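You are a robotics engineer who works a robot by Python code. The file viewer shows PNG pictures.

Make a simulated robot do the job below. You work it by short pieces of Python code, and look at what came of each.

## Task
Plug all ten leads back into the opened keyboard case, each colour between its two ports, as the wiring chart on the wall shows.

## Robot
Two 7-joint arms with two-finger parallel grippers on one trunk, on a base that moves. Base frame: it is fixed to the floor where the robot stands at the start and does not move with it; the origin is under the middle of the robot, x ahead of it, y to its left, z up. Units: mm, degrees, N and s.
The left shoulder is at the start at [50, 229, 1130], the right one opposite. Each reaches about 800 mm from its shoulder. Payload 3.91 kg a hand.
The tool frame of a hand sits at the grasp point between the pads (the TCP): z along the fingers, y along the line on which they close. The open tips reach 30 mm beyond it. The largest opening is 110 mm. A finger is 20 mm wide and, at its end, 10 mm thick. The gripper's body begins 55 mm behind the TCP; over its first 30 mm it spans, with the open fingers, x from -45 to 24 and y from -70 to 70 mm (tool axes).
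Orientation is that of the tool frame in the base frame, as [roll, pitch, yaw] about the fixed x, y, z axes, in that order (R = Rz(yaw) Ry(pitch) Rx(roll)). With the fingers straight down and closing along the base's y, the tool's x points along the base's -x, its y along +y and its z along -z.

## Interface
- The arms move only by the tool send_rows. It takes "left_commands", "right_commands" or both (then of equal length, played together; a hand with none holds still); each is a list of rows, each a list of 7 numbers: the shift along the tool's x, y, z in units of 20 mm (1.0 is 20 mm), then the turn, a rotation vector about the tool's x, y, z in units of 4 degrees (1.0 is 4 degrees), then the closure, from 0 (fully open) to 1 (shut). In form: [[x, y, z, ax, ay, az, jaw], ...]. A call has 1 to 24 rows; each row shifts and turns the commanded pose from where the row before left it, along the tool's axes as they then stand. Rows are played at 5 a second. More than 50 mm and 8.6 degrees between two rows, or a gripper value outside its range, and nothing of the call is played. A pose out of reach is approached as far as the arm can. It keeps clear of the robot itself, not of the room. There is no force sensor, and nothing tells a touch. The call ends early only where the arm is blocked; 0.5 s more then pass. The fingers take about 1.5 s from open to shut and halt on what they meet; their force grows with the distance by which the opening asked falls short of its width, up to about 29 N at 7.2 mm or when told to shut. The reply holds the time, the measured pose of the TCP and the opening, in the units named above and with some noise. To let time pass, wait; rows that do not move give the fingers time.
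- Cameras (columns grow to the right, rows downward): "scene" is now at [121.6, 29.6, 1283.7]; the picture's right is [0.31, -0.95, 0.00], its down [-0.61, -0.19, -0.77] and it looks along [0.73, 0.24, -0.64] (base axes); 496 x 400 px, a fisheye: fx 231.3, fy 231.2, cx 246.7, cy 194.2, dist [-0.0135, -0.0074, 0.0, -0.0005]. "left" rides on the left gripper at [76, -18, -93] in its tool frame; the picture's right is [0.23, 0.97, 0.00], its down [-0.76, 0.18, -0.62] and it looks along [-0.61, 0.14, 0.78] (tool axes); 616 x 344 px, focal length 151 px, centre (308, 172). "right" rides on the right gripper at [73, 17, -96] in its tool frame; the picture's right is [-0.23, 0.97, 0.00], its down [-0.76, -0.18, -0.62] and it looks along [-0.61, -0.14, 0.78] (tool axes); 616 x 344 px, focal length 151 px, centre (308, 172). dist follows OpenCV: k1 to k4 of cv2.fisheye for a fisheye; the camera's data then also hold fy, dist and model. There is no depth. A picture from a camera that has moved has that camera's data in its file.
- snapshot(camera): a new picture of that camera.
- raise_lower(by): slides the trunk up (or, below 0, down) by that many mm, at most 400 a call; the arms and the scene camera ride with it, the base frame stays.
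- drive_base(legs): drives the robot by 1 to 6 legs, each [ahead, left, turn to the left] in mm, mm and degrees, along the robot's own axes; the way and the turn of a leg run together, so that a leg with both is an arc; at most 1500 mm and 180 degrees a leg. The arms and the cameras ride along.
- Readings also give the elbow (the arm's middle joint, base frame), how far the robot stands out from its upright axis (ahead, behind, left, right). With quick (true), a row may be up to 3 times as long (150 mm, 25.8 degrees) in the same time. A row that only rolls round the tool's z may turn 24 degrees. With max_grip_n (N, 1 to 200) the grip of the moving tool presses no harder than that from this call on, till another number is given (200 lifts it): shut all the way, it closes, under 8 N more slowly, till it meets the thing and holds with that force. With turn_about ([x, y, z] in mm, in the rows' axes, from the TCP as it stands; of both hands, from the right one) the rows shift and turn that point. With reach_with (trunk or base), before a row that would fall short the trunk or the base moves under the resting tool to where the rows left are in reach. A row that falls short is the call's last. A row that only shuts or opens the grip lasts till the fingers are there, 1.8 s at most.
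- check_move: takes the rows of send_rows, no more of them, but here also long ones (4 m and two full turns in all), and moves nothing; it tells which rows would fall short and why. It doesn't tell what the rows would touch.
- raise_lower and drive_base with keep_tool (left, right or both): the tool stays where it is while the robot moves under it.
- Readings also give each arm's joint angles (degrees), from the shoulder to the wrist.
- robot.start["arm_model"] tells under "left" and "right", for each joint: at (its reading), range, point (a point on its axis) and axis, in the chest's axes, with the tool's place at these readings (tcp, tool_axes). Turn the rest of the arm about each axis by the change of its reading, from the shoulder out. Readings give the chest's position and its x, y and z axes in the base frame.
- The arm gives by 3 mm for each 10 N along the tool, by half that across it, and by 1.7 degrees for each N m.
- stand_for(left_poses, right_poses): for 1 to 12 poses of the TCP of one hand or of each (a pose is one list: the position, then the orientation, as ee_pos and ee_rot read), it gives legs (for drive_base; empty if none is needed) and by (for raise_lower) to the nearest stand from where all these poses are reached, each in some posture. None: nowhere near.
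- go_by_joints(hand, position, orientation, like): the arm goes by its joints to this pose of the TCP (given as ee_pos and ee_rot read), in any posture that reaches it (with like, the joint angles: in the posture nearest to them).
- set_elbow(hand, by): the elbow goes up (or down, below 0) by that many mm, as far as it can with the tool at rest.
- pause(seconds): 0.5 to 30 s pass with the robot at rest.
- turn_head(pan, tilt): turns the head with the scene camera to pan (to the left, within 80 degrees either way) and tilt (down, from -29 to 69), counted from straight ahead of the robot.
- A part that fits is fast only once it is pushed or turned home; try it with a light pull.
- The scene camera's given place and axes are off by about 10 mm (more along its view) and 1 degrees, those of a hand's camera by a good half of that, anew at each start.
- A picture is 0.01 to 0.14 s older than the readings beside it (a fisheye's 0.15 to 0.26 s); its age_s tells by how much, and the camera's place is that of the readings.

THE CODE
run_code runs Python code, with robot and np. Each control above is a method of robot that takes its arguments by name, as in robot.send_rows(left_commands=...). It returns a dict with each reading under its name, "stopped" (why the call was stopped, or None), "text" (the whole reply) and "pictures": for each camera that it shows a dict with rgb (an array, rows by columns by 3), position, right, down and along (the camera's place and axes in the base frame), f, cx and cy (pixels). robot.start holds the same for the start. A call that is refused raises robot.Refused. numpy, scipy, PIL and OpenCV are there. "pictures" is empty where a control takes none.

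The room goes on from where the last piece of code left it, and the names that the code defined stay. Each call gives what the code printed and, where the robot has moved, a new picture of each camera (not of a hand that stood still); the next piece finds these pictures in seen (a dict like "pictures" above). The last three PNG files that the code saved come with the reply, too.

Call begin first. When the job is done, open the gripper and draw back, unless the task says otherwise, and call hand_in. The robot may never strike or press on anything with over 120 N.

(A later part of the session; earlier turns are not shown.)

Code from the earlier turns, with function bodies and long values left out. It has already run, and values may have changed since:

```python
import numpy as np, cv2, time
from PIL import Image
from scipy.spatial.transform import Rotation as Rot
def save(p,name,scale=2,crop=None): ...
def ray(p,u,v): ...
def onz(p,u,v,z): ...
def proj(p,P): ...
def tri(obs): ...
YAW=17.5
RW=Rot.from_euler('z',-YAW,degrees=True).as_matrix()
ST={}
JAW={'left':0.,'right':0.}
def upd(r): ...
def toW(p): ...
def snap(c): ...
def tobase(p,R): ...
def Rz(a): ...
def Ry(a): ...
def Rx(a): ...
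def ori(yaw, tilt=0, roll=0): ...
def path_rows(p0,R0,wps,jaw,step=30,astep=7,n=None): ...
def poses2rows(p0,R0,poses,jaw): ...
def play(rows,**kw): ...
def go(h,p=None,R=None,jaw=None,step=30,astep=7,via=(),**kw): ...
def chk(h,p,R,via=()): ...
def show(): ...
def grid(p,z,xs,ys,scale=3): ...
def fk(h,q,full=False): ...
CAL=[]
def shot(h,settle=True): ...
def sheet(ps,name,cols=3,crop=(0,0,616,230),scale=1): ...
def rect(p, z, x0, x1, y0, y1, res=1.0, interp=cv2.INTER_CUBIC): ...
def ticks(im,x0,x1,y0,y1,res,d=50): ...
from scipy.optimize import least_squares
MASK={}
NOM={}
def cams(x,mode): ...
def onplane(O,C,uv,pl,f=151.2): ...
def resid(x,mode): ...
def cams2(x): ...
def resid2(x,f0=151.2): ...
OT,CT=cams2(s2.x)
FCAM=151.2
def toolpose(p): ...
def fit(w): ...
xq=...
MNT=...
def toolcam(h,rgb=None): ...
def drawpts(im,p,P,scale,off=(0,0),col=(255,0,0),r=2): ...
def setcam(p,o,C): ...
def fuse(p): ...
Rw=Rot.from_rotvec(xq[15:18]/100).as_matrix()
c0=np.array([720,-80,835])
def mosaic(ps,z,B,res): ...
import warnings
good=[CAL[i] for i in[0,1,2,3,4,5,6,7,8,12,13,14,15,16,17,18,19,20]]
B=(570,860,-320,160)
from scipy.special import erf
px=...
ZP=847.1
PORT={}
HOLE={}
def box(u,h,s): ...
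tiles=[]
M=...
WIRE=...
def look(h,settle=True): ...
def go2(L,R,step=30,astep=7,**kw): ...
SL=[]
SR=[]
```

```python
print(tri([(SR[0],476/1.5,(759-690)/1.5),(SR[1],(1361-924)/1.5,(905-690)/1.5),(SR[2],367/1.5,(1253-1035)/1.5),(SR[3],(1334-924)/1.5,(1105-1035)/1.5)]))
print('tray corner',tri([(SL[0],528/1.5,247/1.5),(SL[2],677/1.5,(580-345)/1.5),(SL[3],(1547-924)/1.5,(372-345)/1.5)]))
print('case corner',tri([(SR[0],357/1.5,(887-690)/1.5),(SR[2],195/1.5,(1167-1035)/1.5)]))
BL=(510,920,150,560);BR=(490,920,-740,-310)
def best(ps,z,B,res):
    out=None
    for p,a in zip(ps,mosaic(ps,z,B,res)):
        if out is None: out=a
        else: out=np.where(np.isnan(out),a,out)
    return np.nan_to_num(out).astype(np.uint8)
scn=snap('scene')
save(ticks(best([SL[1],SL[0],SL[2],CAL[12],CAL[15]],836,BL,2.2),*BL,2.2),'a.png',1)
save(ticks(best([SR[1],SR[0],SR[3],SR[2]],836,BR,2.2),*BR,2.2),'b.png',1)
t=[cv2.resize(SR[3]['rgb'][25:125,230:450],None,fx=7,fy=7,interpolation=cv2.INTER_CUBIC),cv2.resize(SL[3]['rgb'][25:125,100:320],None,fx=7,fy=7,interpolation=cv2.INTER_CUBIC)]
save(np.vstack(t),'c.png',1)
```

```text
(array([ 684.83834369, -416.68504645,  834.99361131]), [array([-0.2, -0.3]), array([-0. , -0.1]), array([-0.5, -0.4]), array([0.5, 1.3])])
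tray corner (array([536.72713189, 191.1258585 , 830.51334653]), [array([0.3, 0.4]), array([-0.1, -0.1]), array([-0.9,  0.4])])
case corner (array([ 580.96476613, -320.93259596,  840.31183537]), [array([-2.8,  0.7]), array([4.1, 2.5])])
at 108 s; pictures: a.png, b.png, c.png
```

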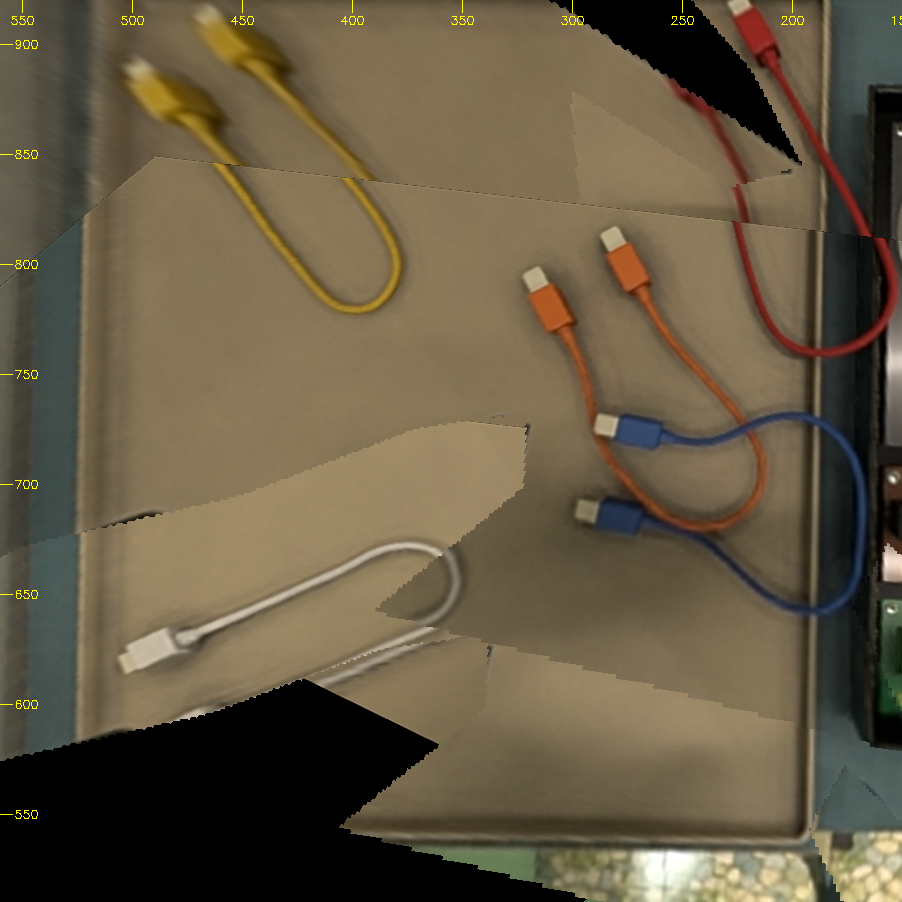

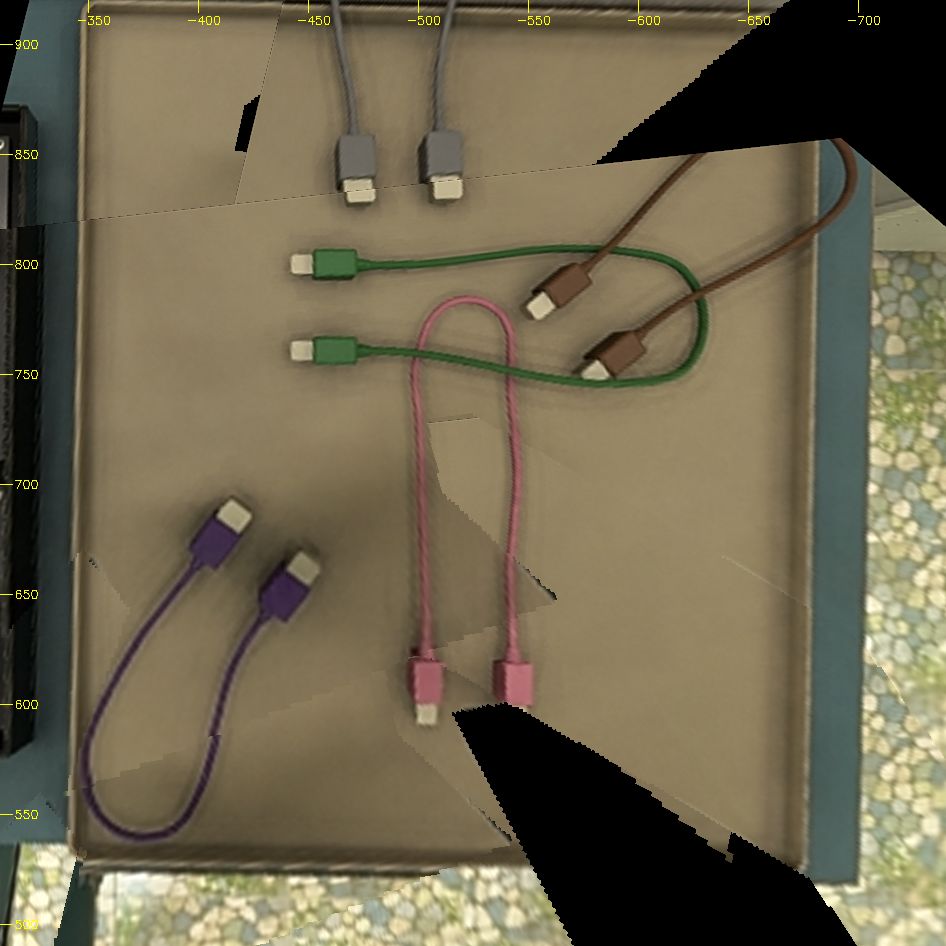

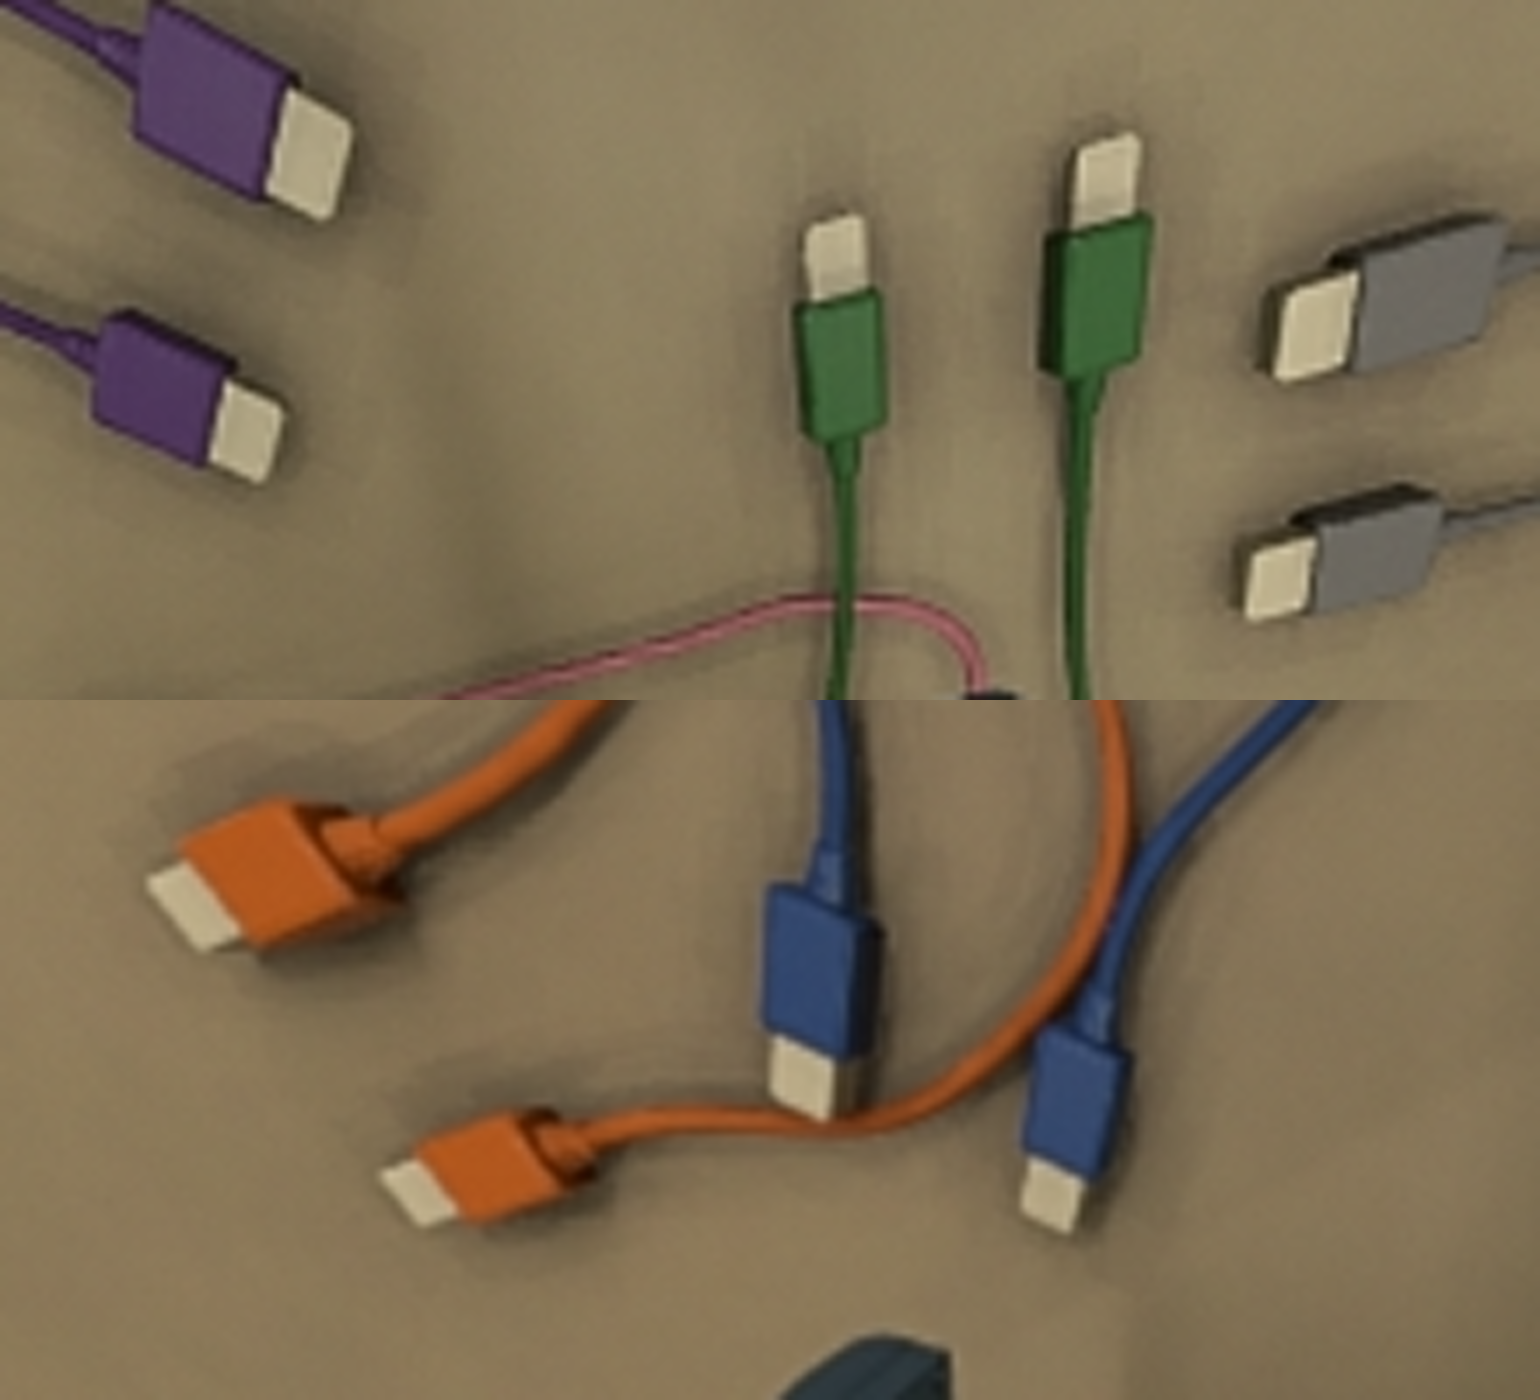

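```python
src=r'''
import numpy as np, cv2
from scipy.special import erf
from scipy.optimize import least_squares
from scipy.spatial.transform import Rotation as Rot
# plug frame: origin body centre, z to the tip, x wide side. dims=[bw,bt,bl,tw,tt,tl]
def boxfaces(c,h):
    out=[]
    for a in range(3):
        b,d=(a+1)%3,(a+2)%3
        for s in(1,-1):
            q=[]
            for (i,j) in[(1,1),(-1,1),(-1,-1),(1,-1)][::s]:
                v=np.zeros(3);v[a]=s*h[a];v[b]=i*h[b];v[d]=j*h[d];q.append(c+v)
            n=np.zeros(3);n[a]=s;out.append((np.array(q),n))
    return np.array([o[0] for o in out]),np.array([o[1] for o in out])
UQ,UN=boxfaces(np.zeros(3),np.ones(3))
def parts(d):
    return [(np.array([0,0,-d[2]/2-3.]),np.array([2.5,2.5,3.])),(np.zeros(3),np.array(d[:3])/2),(np.array([0,0,d[2]/2+d[5]/2]),np.array(d[3:6])/2)]
def softquads(uv,U,V,sig):
    # uv: F,4,2
    e=np.roll(uv,-1,1)-uv;L=np.linalg.norm(e,axis=-1)+1e-9
    ar=np.sign((uv[...,0]*np.roll(uv,-1,1)[...,1]-uv[...,1]*np.roll(uv,-1,1)[...,0]).sum(1))
    D=(e[...,0,None]*(V-uv[...,1,None])-e[...,1,None]*(U-uv[...,0,None]))/L[...,None]*ar[:,None,None]
    S=.5*(1+erf(D/(sig*1.414)))
    return np.clip(S[:,0]+S[:,2]-1,0,1)*np.clip(S[:,1]+S[:,3]-1,0,1)
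def render(p,P,R,d,U,V,sig):
    cl=R.T@(p['position']-P);pt=parts(d)
    order=[0,1,2] if cl[2]>d[2]/2 else([2,1,0] if cl[2]<-d[2]/2 else[0,2,1])
    cov=np.zeros((18,len(U)))
    for k in order:
        c,h=pt[k];Q=UQ*h+c;vis=np.einsum('ij,ij->i',UN,cl-Q[:,0])>0
        uv=proj(p,Q[vis].reshape(-1,3)@R.T+P).reshape(-1,4,2)
        a=softquads(np.nan_to_num(uv),U,V,sig);t=a.sum(0);a=a/np.maximum(t,1);t=np.minimum(t,1)
        cov*=1-t;cov[6*k+np.where(vis)[0]]=a
    return cov
def rayhit(o,D,c,h):
    with np.errstate(all='ignore'):
        t1=(c-h-o)/D;t2=(c+h-o)/D
    tn=np.minimum(t1,t2).max(1);tf=np.maximum(t1,t2).min(1)
    return np.where((tn<tf)&(tf>0),tn,np.inf)
def handboxes(w):
    B=[(np.array([-10.,0,-95]),np.array([36.,72,40]))]
    for s in(1,-1):
        B+=[(np.array([0,s*(w/2+5.7),0]),np.array([10.6,5.7,30.6])),(np.array([0,s*(w/2+8),-27]),np.array([10.6,8,30.]))]
    return B
def occl(p,P,R,d,U,V,hands):
    D=np.outer((U-p['cx'])/p['f'],p['right'])+np.outer((V-p['cy'])/p['f'],p['down'])+p['along'];D/=np.linalg.norm(D,axis=1)[:,None]
    o=p['position'];tp=np.full(len(U),np.inf)
    for c,h in parts(d): tp=np.minimum(tp,rayhit(R.T@(o-P),D@R,c,h))
    tp=np.where(np.isfinite(tp),tp,np.linalg.norm(P-o)-3)
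    oc=np.zeros(len(U),bool)
    for (HP,HR,w) in hands:
        for c,h in handboxes(w): oc|=rayhit(HR.T@(o-HP),D@HR,c,h)<tp-.7
    return oc
TIPC=np.array([200,190,160.])
def prep(p,P,R,d,band):
    Q=np.vstack([(UQ*h+c).reshape(-1,3) for c,h in parts(d)]);uv=proj(p,Q@R.T+P)
    if not np.isfinite(uv).all(): return None
    H,W=p['rgb'].shape[:2]
    u0,v0=np.maximum(np.floor(uv.min(0)-band-5),0).astype(int);u1,v1=np.minimum(np.ceil(uv.max(0)+band+6),[W,H]).astype(int)
    if u1-u0<12 or v1-v0<12 or (u1-u0)*(v1-v0)>40000: return None
    U,V=np.meshgrid(np.arange(u0,u1),np.arange(v0,v1));sh=U.shape;U=U.ravel().astype(float);V=V.ravel().astype(float)
    m=(render(p,P,R,d,U,V,.4).sum(0)>.5).reshape(sh)
    if m.sum()<10: return None
    dist=cv2.distanceTransform((~m).astype(np.uint8),cv2.DIST_L2,5)
    oc=occl(p,P,R,d,U,V,p.get('hands',[])).reshape(sh)
    oc=cv2.dilate(oc.astype(np.uint8),np.array([[0,1,0],[1,1,1],[0,1,0]],np.uint8))>0
    im=p['rgb'][v0:v1,u0:u1].astype(np.float32)
    wb=((dist>max(1.6,band-1))&~oc).astype(np.float32);s=1.3
    bg=(cv2.GaussianBlur(im*wb[...,None],(0,0),s)+1e-3*cv2.GaussianBlur(im*wb[...,None],(0,0),5)+1e-9)/(cv2.GaussianBlur(wb,(0,0),s)+1e-3*cv2.GaussianBlur(wb,(0,0),5)+1e-11)[...,None]
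    sel=((dist<=band)&~oc).ravel()
    if sel.sum()<15: return None
    return dict(p=p,U=U[sel],V=V[sel],I=im.reshape(-1,3)[sel],bg=bg.reshape(-1,3)[sel])
def viewres(w,P,R,d,col,sig,lam=1.5):
    cov=render(w['p'],P,R,d,w['U'],w['V'],sig).T
    y=w['I']-(1-cov.sum(1))[:,None]*w['bg'];out=[];G=cov.T@cov+1e-3*np.eye(18);b=cov.T@y
    base=np.array([col]*12+[TIPC]*6,float);nb=base/np.linalg.norm(base,axis=1)[:,None]
    s=np.linalg.solve(G*(nb@nb.T),(b*nb).sum(1));nn=np.linalg.norm(base,axis=1)
    s=np.clip(s,nn*.2,nn*1.7);c0=s[:,None]*nb
    k=.5+np.diag(G)*lam
    c=c0+np.linalg.solve(G+np.diag(k),b-G@c0)
    return (y-cov@c).ravel()
def fitplug(views,P,R,d,col,free=None,fd=(),bands=(4,3,2.2,2.2),prior=None,frame=None,sig=.62):
    # free: mask of 6 (translation, rotation) in `frame` axes
    F=np.eye(3) if frame is None else frame;free=np.array([1]*6 if free is None else free,bool);d=np.array(d,float);P=np.array(P,float);fd=list(fd)
    cost=np.inf;n=free.sum()
    for band in bands:
        W=[w for w in(prep(p,P,R,d,band) for p in views) if w]
        if not W: return P,R,d,np.inf
        def un(x):
            z=np.zeros(6);z[free]=x[:n];dd=d.copy();dd[fd]+=x[n:]
            return P+F@z[:3],Rot.from_rotvec(F@z[3:]/12).as_matrix()@R,dd
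        def f(x):
            a=un(x);r=np.concatenate([viewres(w,*a,col,sig+max(0,band-2.5)*.25) for w in W])
            return np.r_[r,x*2]
        s=least_squares(f,np.zeros(n+len(fd)),loss='soft_l1',f_scale=10,max_nfev=12,xtol=1e-3,ftol=1e-4,jac=lambda x:jac(f,x))
        P,R,d=un(s.x);cost=np.mean(np.abs(s.fun))
    return P,R,d,cost
def jac(f,x,h=.05):
    f0=f(x);return np.stack([(f(x+h*e)-f0)/h for e in np.eye(len(x))],1)
def drawbox(im,p,P,R,c,h,off,scale,col,hidden=False):
    cl=R.T@(p['position']-P);Q=UQ*h+c;vis=np.einsum('ij,ij->i',UN,cl-Q[:,0])>0
    for q in Q[vis|hidden]:
        uv=proj(p,q@R.T+P)
        if np.isfinite(uv).all() and abs(uv).max()<3000: cv2.polylines(im,[np.round(((uv-off+.5)*scale-.5)*16).astype(np.int32)],True,col,1,cv2.LINE_AA,4)
def tile(p,C,size=300,mm=60,plugs=(),boxes=(),gam=.75):
    uv=proj(p,C)[0]
    if not np.isfinite(uv).all(): return np.zeros((size,size,3),np.uint8)
    r=max(10,int(mm/2*p['f']/max(np.dot(C-p['position'],p['along']) if p.get('model')!='fisheye' else np.linalg.norm(C-p['position']),30)));off=np.round(uv).astype(int)-r;scale=size/(2*r)
    M=np.array([[scale,0,(-off[0]+.5)*scale-.5],[0,scale,(-off[1]+.5)*scale-.5]])
    im=cv2.warpAffine((255*(p['rgb']/255.)**gam).astype(np.uint8),M,(size,size),flags=cv2.INTER_CUBIC)
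    for (P,R,d) in plugs:
        for c,h in parts(d)[1:]: drawbox(im,p,P,R,c,h,off,scale,(0,255,255))
    for (P,R,c,h) in boxes: drawbox(im,p,P,R,np.array(c,float),np.array(h,float),off,scale,(255,0,255))
    return im
def tiles(ts,name,cols=6):
    ts=list(ts);cols=min(cols,len(ts))
    while len(ts)%cols: ts.append(np.zeros_like(ts[0]))
    Image.fromarray(np.vstack([np.hstack(ts[i:i+cols]) for i in range(0,len(ts),cols)])).save(name)
def flatR(yaw):
    z=np.array([np.cos(np.radians(yaw)),np.sin(np.radians(yaw)),0]);y=np.array([0,0,1.]);return np.stack([np.cross(y,z),y,z],1)
'''
open('fit.py','w').write(src);exec(src)
for p in SL+SR+CAL: p['hands']=[(p['P'],p['Rt'],p['w'])]
COL=dict(purple=(70,40,105),green=(50,115,55),blue=(45,70,125),orange=(190,85,30),red=(150,30,25),yellow=(190,145,25),white=(195,185,170),pink=(185,90,100),gray=(105,103,100),brown=(95,55,35))
T=[]
for c,V,P,yaw,d in[('purple',SR,[674,-407,830],-40,[17,13,19,13,9,10]),('green',SR,[800,-462,828],90,[13,9,19,9,5,10]),('orange',SL,[798,274,830],28,[13,13,19,9,9,10]),('blue',SL,[724,268,830],80,[13,13,19,9,9,10])]:
    t0=time.time();r=fitplug(V,P,flatR(yaw),d,COL[c]);r=fitplug(V,*r[:3],COL[c],fd=range(6),bands=(2.2,2.2))
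    print(c,r[0].round(1),r[1][:,2].round(2),r[1][:,1].round(2),r[2].round(1),round(r[3],1),time.time()-t0)
    T+=[tile(p,r[0],plugs=[r[:3]]) for p in V]
tiles(T,'a.png',4)
```

```text
purple [ 672.7 -407.6  830.9] [ 0.79 -0.61 -0.04] [ 0.01 -0.05  1.  ] [16.6  9.9 18.8 12.5  6.8 10.5] 9.3 1.0783085823059082
green [ 800.7 -461.4  830.4] [-0.01  1.    0.05] [ 0.01 -0.05  1.  ] [12.3 11.1 19.7  9.   3.7  9.5] 7.7 0.8070712089538574
orange [798.7 274.1 830.7] [ 0.88  0.47 -0.  ] [-0.    0.01  1.  ] [12.1 10.5 19.6  8.9  9.8  9.5] 6.0 1.3046009540557861
blue [723.3 269.7 830.3] [0.21 0.98 0.02] [ 0.02 -0.03  1.  ] [12.3 10.9 19.7  9.2  9.1  9.7] 6.4 1.4389400482177734
at 108 s; pictures: a.png
```

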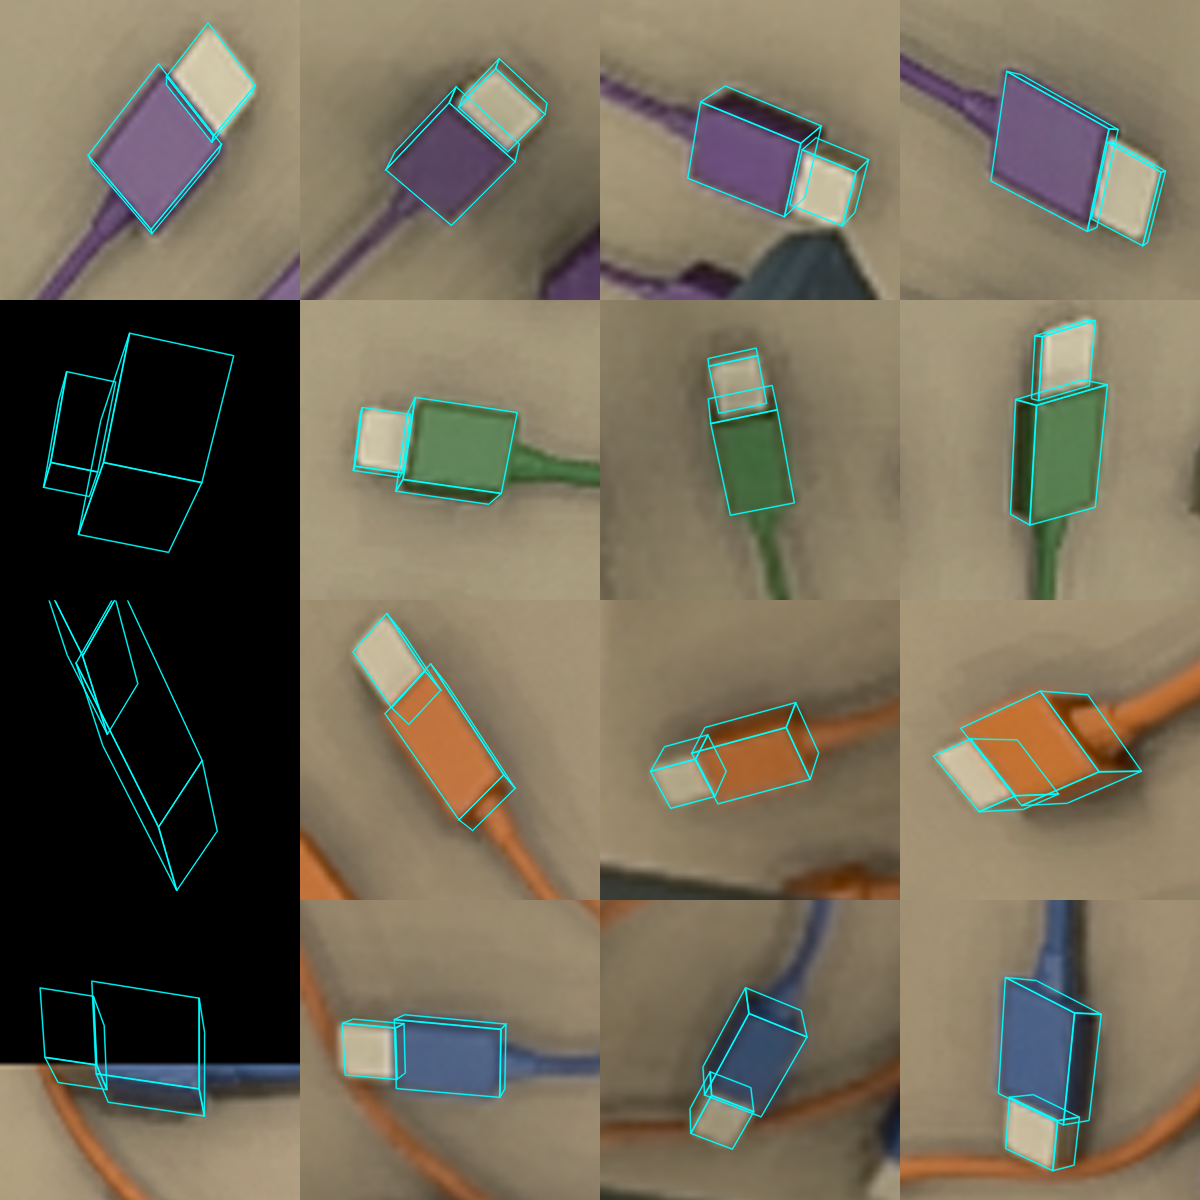

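```python
go2(([600,200,1060],ori(90,0)),([620,-300,1060],ori(-90,0)))
go('right',[700,-120,1000],ori(-180,0),jaw=1-30/110)
go('left',[690,90,1030],ori(135,0))
go('left',[700,70,1060],ori(270,40),via=[([700,90,1040],ori(200,10))]);show()
p=look('left');q=look('right',False)
im=cv2.resize((255*(p['rgb']/255.)**.7).astype(np.uint8),None,fx=3,fy=3,interpolation=cv2.INTER_CUBIC)
for c,h in [([-10.5,0,-70],[34.5,70,15])]+[([0,s*20,-12],[10,5,42]) for s in(1,-1)]:
    drawbox(im,p,q['P'],q['Rt'],np.array(c,float),np.array(h,float),np.zeros(2),3,(255,0,255))
save(im[:700],'a.png',1)
for z in(840,845,850,855,860,865,870):
    o=[]
    for B_ in[(600,860,-335,-305),(600,860,140,175),(780,830,-285,-235)]:
        A=mosaic(CAL+SL+SR,z,B_,1.5);A[A.sum(-1)==0]=np.nan;g=np.nanmedian(A,0).mean(-1);o.append(round(float(np.nanmean(np.hypot(*np.gradient(g))**2)),1))
    print(z,o)
```

```text
right err [0.3 1.5 3.2] 0.4
left err [-0.6  2.2  0.7] 0.5
left [ 701.1   69.2 1059.9] z [ 0.   -0.64 -0.77] x [-0.    0.77 -0.64] w 109.7 q [ 122.3   47.5 -122.1   94.9  -34.2   58.4  117.4] elb [ 457.  365. 1239.]
right [ 700.5 -118.3 1003.2] z [ 0.  0. -1.] x [1.   0.01 0.  ] w 30.2 q [ 114.6   15.  -113.2   84.9  -64.5   77.1   61.8] elb [ 547. -370. 1251.]
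chest [ 215.2  -78.6 1131.5] t 119.8
840 [24.6, 27.8, 75.0]
845 [31.3, 33.0, 82.9]
850 [34.5, 31.1, 77.6]
855 [35.1, 33.7, 63.6]
860 [20.2, 29.6, 51.7]
865 [12.7, 22.5, 42.7]
870 [8.0, 14.1, 42.0]
at 120 s; pictures: scene, right, left, a.png
```

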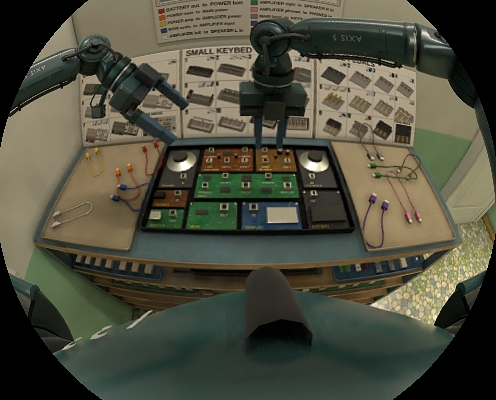

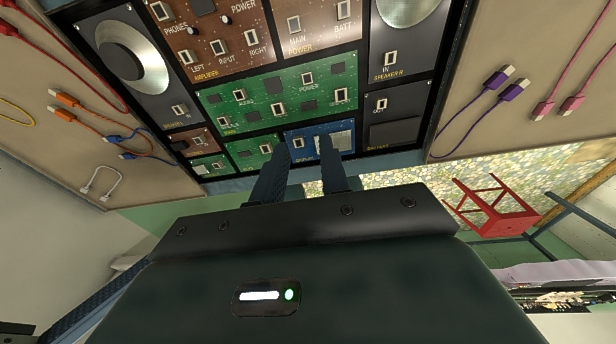

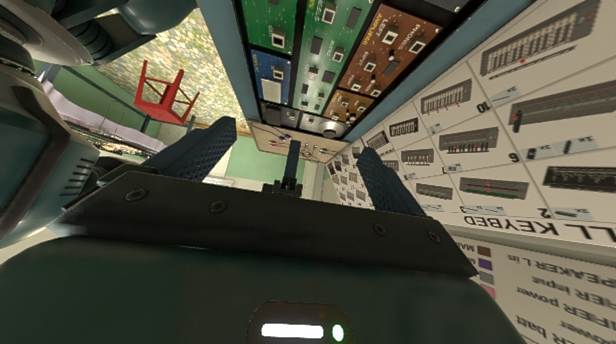

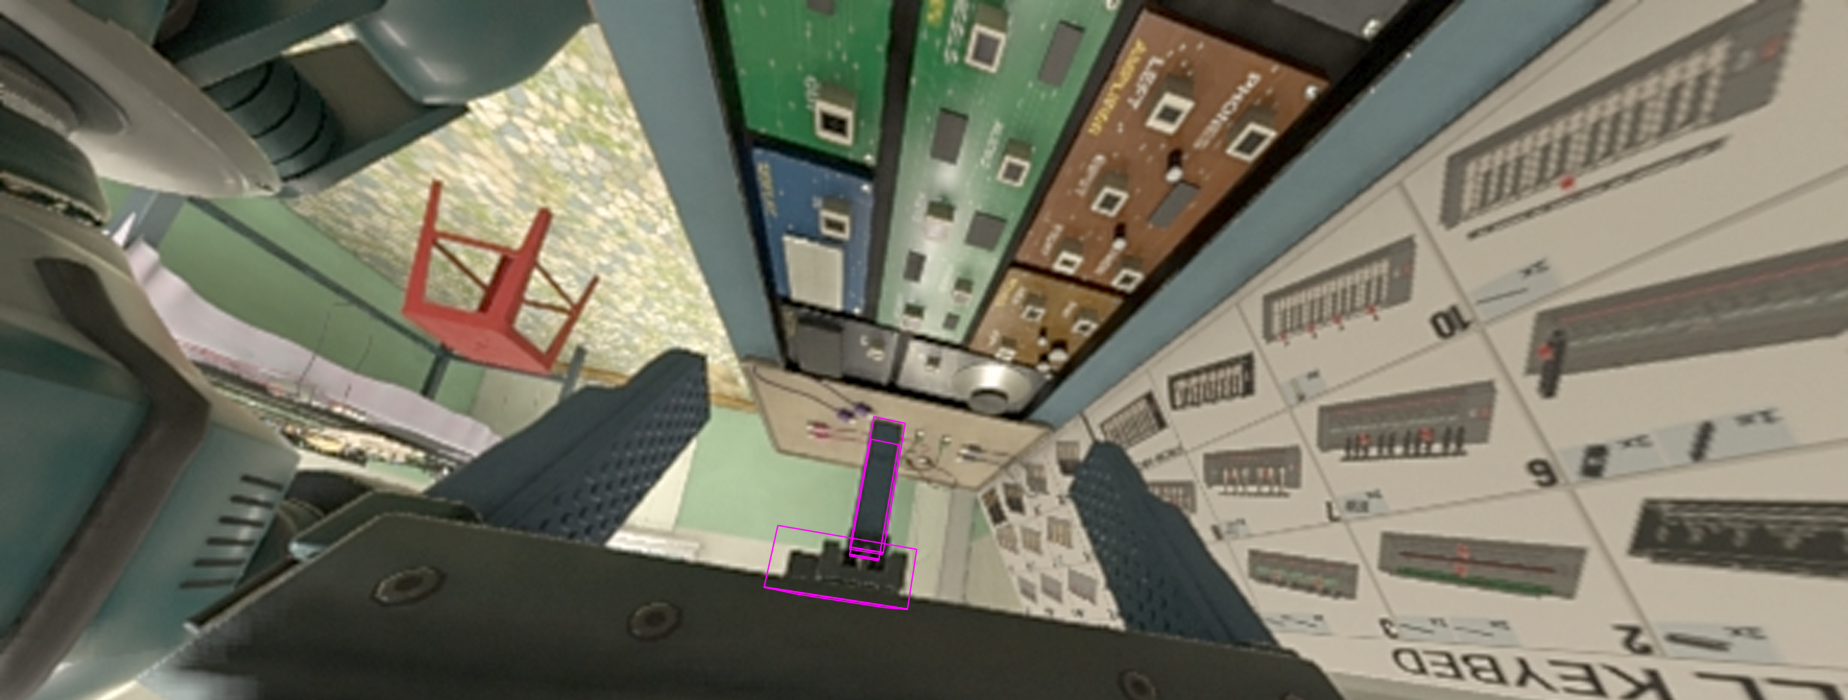

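```python
go('left',[700,70,1130],ori(270,55));show()
p=look('left');q=look('right',False)
# rectify onto plane y_tool=0 of the right hand
def rectplane(p,P,ax_u,ax_v,u0,u1,v0,v1,res):
    u=u0+(np.arange(int((u1-u0)*res))+.5)/res;v=v0+(np.arange(int((v1-v0)*res))+.5)/res
    X=P+u[None,:,None]*ax_u+v[:,None,None]*ax_v
    uv=np.nan_to_num(proj(p,X.reshape(-1,3)),nan=-99).reshape(len(v),len(u),2).astype(np.float32)
    im=cv2.remap((255*(p['rgb']/255.)**.6).astype(np.uint8),uv[...,0],uv[...,1],cv2.INTER_CUBIC)
    for a in range(int(np.ceil(u0/25))*25,int(u1),25):
        for b in range(int(np.ceil(v0/25))*25,int(v1),25):
            cv2.circle(im,(int((a-u0)*res),int((b-v0)*res)),3 if (a==0 and b==0) else 1,(255,0,0),-1)
    return im
a=rectplane(p,q['P'],q['Rt'][:,0],q['Rt'][:,2],-100,130,-240,50,3)
save(a,'a.png',1)
```

```text
left [ 701.4   70.4 1129.3] z [ 0.   -0.82 -0.57] x [ 0.01  0.57 -0.82] w 109.7 q [ 120.3   52.6 -113.3   91.6  -23.    62.1  112.6] elb [ 444.  383. 1228.]
right [ 700.4 -118.3 1003.1] z [ 0.  0. -1.] x [1.   0.01 0.  ] w 30.2 q [ 114.6   15.  -113.2   84.9  -64.5   77.1   61.8] elb [ 546. -370. 1250.]
chest [ 215.2  -78.6 1131.5] t 121.2
at 122 s; pictures: scene, left, a.png
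```

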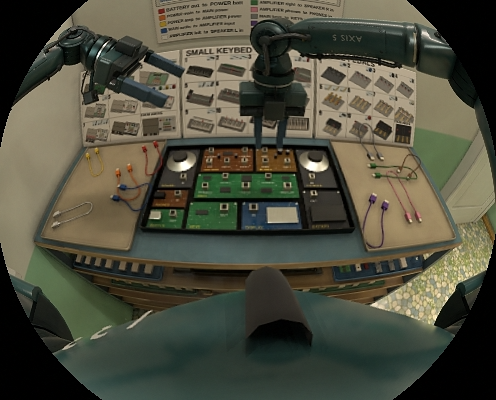

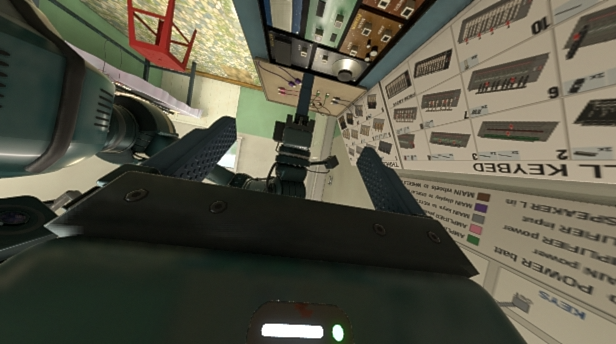

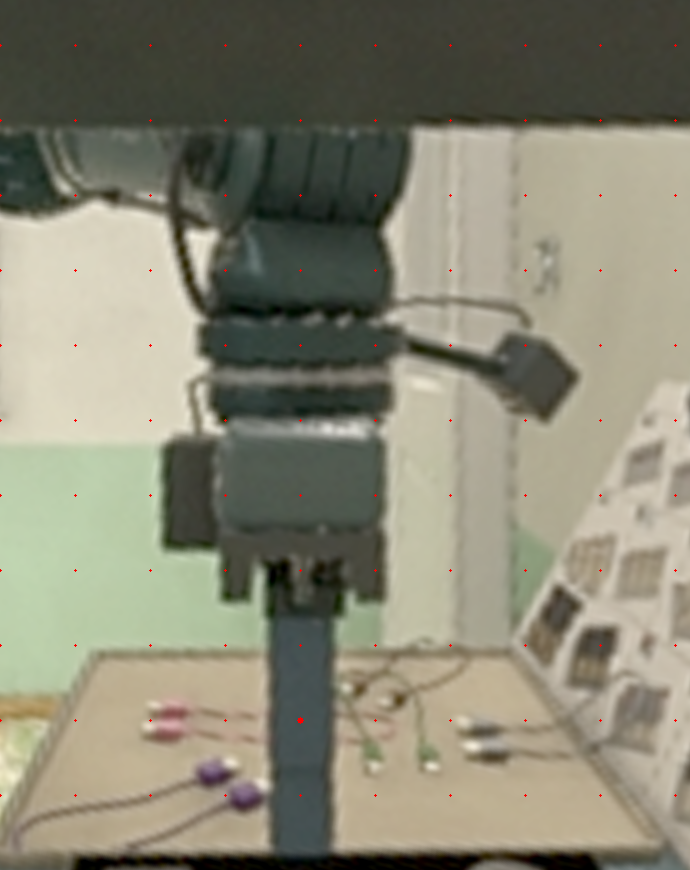

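```python
def upd(r):
    ST['r']=r
    for h in('left','right'):
        if h+'_ee_pos' not in r: continue
        P=RW@np.array(r[h+'_ee_pos']);R=RW@Rot.from_euler('xyz',r[h+'_ee_rot'],degrees=True).as_matrix()
        ST[h+'_raw']=(P,R);ST[h+'_w']=r[h+'_grip_width']; ST[h+'_q']=np.array(r[h+'_joint angles']); ST[h+'_e']=RW@np.array(r[h+'_elbow'])
        ST['chest']=RW@np.array(r['chest position']);ST['chestR']=Rz(np.degrees(np.arctan2(r['chest axes'][0][1],r['chest axes'][0][0]))-YAW) if ST.get('turned') else np.eye(3)
        P3,R3=fk(h,ST[h+'_q']);T=[(P,R),(ST['chestR']@P3+ST['chest'],ST['chestR']@R3)]
        pc=r['pictures'].get(h) or robot.snapshot(camera=h)['pictures'][h]
        pc=toW(pc);C0=np.stack([pc['right'],pc['down'],pc['along']],1);R2=C0@NOM[h][1].T;T.append((pc['position']-R2@NOM[h][0],R2))
        ST[h]=(np.mean([t[0] for t in T],0),Rot.from_matrix([t[1] for t in T]).mean().as_matrix());ST[h+'_T']=T
    if r.get('stopped'): print('STOPPED:',r['stopped'])
    return r
def look(h,settle=True):
    if settle: upd(robot.pause(seconds=0.5))
    p=snap(h);p['hand']=h;P,R=ST[h];p['P']=P.copy();p['Rt']=R.copy();p['w']=ST[h+'_w'];o,C=MNT[h]
    p['hands']=[(*ST[k],ST[k+'_w']) for k in('left','right')]
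    return setcam(p,P+R@o,R@C)
def both(): 
    a=look('left');return a,look('right',False)
DIM={c:[12,11,20,9,9,10] for c in('blue','orange','yellow','pink','brown')}
DIM.update({c:[12,11,20,9,5,10] for c in('red','white','green')});DIM.update({c:[16,11,20,13,9,10] for c in('gray','purple')})
def gripR(pdir,up,b):
    b=np.radians(b);x=up*np.cos(b)+pdir*np.sin(b);z=pdir*np.cos(b)-up*np.sin(b);return np.stack([x,np.cross(z,x),z],1)
def traygrip(P,R,b,s=-.5,zc=826.3):
    d=R[:,2]*[1,1,0];d/=np.linalg.norm(d);Rt=gripR(d,np.array([0,0,1.]),b)
    corner=P+d*s;corner[2]=zc
    return corner-Rt@np.array([-10,0,30.]),Rt
def jw(w): return float(np.clip(1-w/110,0,1))
upd(robot.pause(seconds=.5))
go('left',[640,150,1080],ori(225,10))
P,R,d,c=fitplug(SR,[672.7,-407.6,830.5],flatR(-38),DIM['purple'],COL['purple'],free=[1,1,1,0,0,1]);print(P,R[:,2],c)
G=traygrip(P,R,40)
print(chk('right',G[0]+[0,0,50],G[1],via=[([660,-330,1000],ori(-200,-20))])['text'])
go('right',G[0]+[0,0,50],G[1],via=[([660,-330,1000],ori(-200,-20))],jaw=jw(34));show()
p=look('right');P1,R1,d,c=fitplug([p],P,R,DIM['purple'],COL['purple'],free=[1,1,0,0,0,1]);print(P1,R1[:,2],c)
tiles([tile(p,P1,600,140,plugs=[(P1,R1,d)])],'a.png')
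```

```text
left err [-2.2 -1.4  1.1] 0.5
[ 672.50895847 -407.64417237  829.94733774] [ 0.8018618  -0.59750954  0.        ] 9.887602305261217
every row is in reach
left [ 637.7  148.9 1080.4] z [-0.13 -0.13 -0.98] x [ 0.69  0.7  -0.18] w 109.7 q [ 131.3   48.7 -120.2  101.   -53.7   88.2   89.8] elb [ 437.  370. 1270.]
right [ 658.6 -396.5  902.7] z [ 0.61 -0.46 -0.65] x [ 0.52 -0.39  0.76] w 34.3 q [ 101.4   57.8 -127.2  129.5 -149.6   87.5  121.2] elb [ 441. -564. 1158.]
chest [ 216.   -79.1 1132. ] t 127.7
[ 672.3240185  -407.85758487  829.94733774] [ 0.78526062 -0.61916537  0.        ] 8.632357249154737
at 128 s; pictures: scene, right, left, a.png
```

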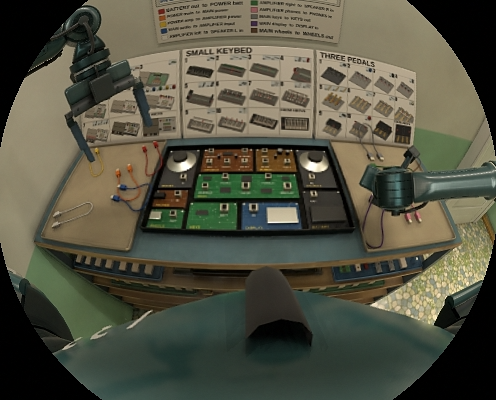

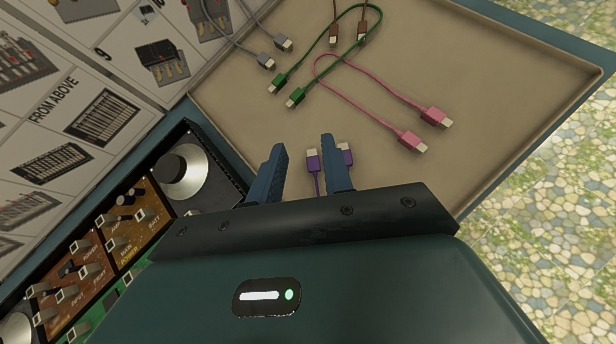

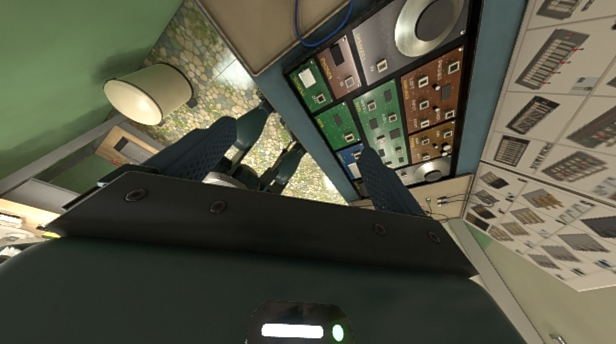

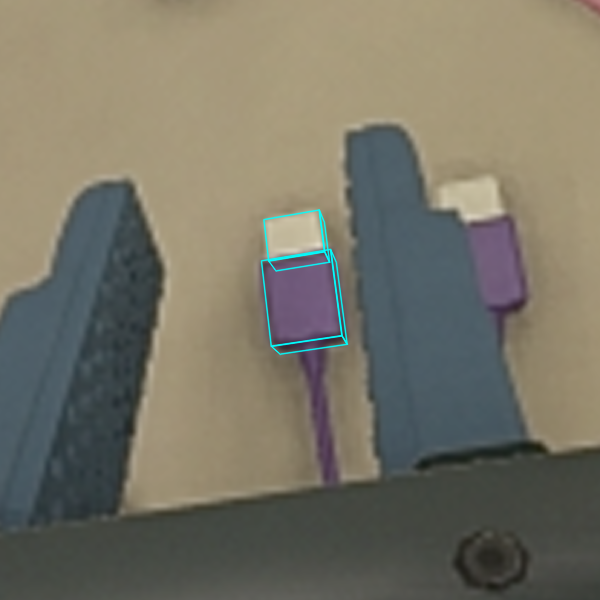

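```python
G=traygrip(P1,R1,40)
go('right',G[0]+[0,0,8],G[1],step=15)
go('right',G[0],G[1],step=4);print(ST['right'][0]-G[0])
p0=look('right')
def grip(h,w=0,**kw):
    JAW[h]=jw(w);upd(robot.send_rows(**{h+'_commands':[[0,0,0,0,0,0,JAW[h]]]*2},**kw));print(h,'width',ST[h+'_w'])
grip('right');p1=look('right');show()
go('right',G[0]+[0,0,60],G[1],step=10);p2=look('right');show()
tiles([tile(p,p['P']+p['Rt']@[0,0,27],500,120) for p in(p0,p1,p2)],'a.png')
```

```text
[ 0.09998473 -0.62020096  0.32193712]
right width 15.6
left [ 637.8  148.9 1080.8] z [-0.13 -0.13 -0.98] x [ 0.69  0.7  -0.18] w 109.7 q [ 131.4   48.7 -120.2  101.   -53.7   88.3   89.8] elb [ 437.  370. 1270.]
right [ 660.6 -397.5  854. ] z [ 0.61 -0.48 -0.64] x [ 0.5  -0.4   0.77] w 15.6 q [  93.2   54.1 -128.1  124.3 -155.5   86.8  127.3] elb [ 461. -552. 1130.]
chest [ 216.1  -79.1 1132. ] t 132.5
left [ 638.3  149.  1080.7] z [-0.13 -0.12 -0.98] x [ 0.69  0.7  -0.18] w 109.7 q [ 130.9   48.8 -120.5  101.4  -54.2   87.6   89.8] elb [ 437.  368. 1272.]
right [ 657.2 -397.   913.4] z [ 0.6  -0.48 -0.64] x [ 0.51 -0.4   0.77] w 15.6 q [ 100.    58.2 -124.4  129.8 -148.7   90.1  120.8] elb [ 445. -566. 1157.]
chest [ 217.5  -79.1 1137.6] t 134.6
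at 135 s; pictures: scene, right, a.png
```

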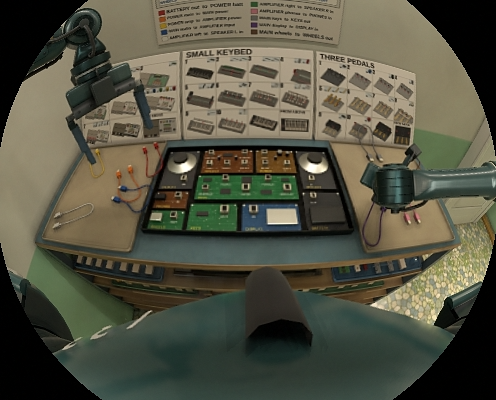

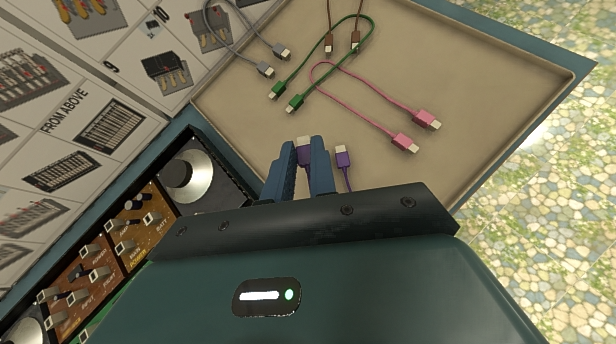

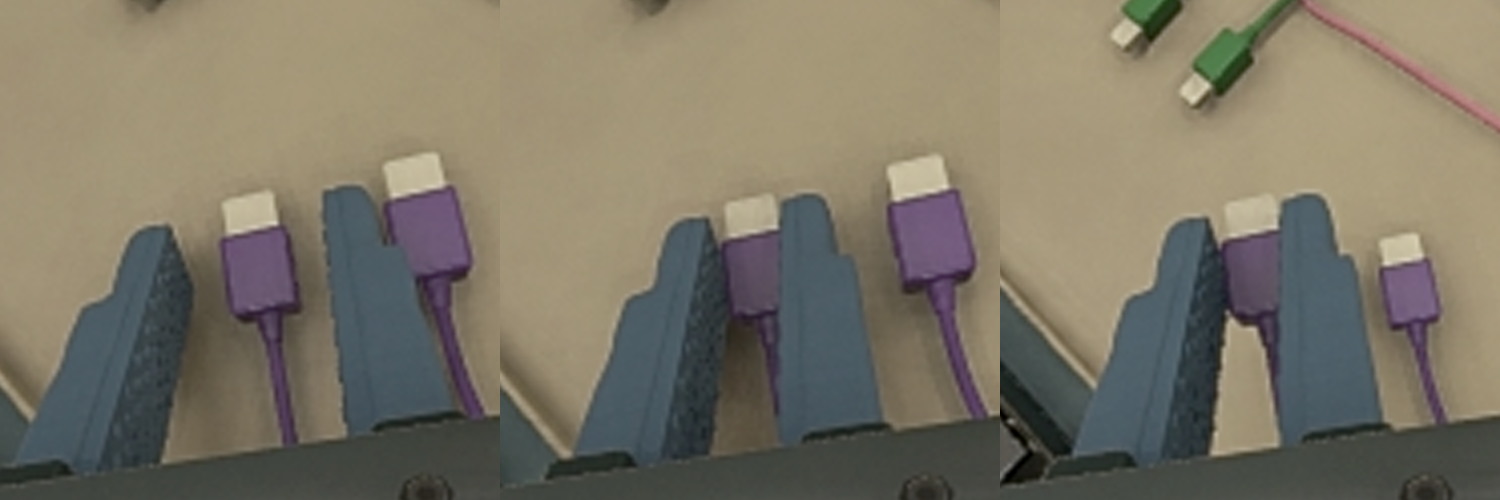

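```python
S=[]
go('right',[650,-397,1010],None,step=20);upd(robot.pause(seconds=1));S.append(snap('scene'))
go('right',[660,-330,1120],ori(-200,-50),step=20);upd(robot.pause(seconds=1));S.append(snap('scene'))
go('right',[680,-220,1220],ori(-180,-50),step=20);upd(robot.turn_head(pan=-10,tilt=25));upd(robot.pause(seconds=1));S.append(snap('scene'));show()
sheet(S[:2],'a.png',cols=2,crop=(296,60,496,280),scale=4)
save(S[2],'b.png',3,(130,50,450,330))
```

```text
left [ 637.8  148.8 1081.3] z [-0.13 -0.13 -0.98] x [ 0.69  0.7  -0.18] w 109.7 q [ 131.6   48.5 -120.3  100.8  -53.5   88.4   89.7] elb [ 433.  369. 1270.]
right [ 680.1 -220.1 1220.7] z [ 0.76 -0.   -0.64] x [0.64 0.   0.76] w 15.6 q [ 130.8   42.5  -92.9  116.9 -100.1   85.1   75. ] elb [ 449. -503. 1288.]
chest [ 215.9  -79.3 1132.2] t 145.5
at 146 s; pictures: scene, right, a.png, b.png
```

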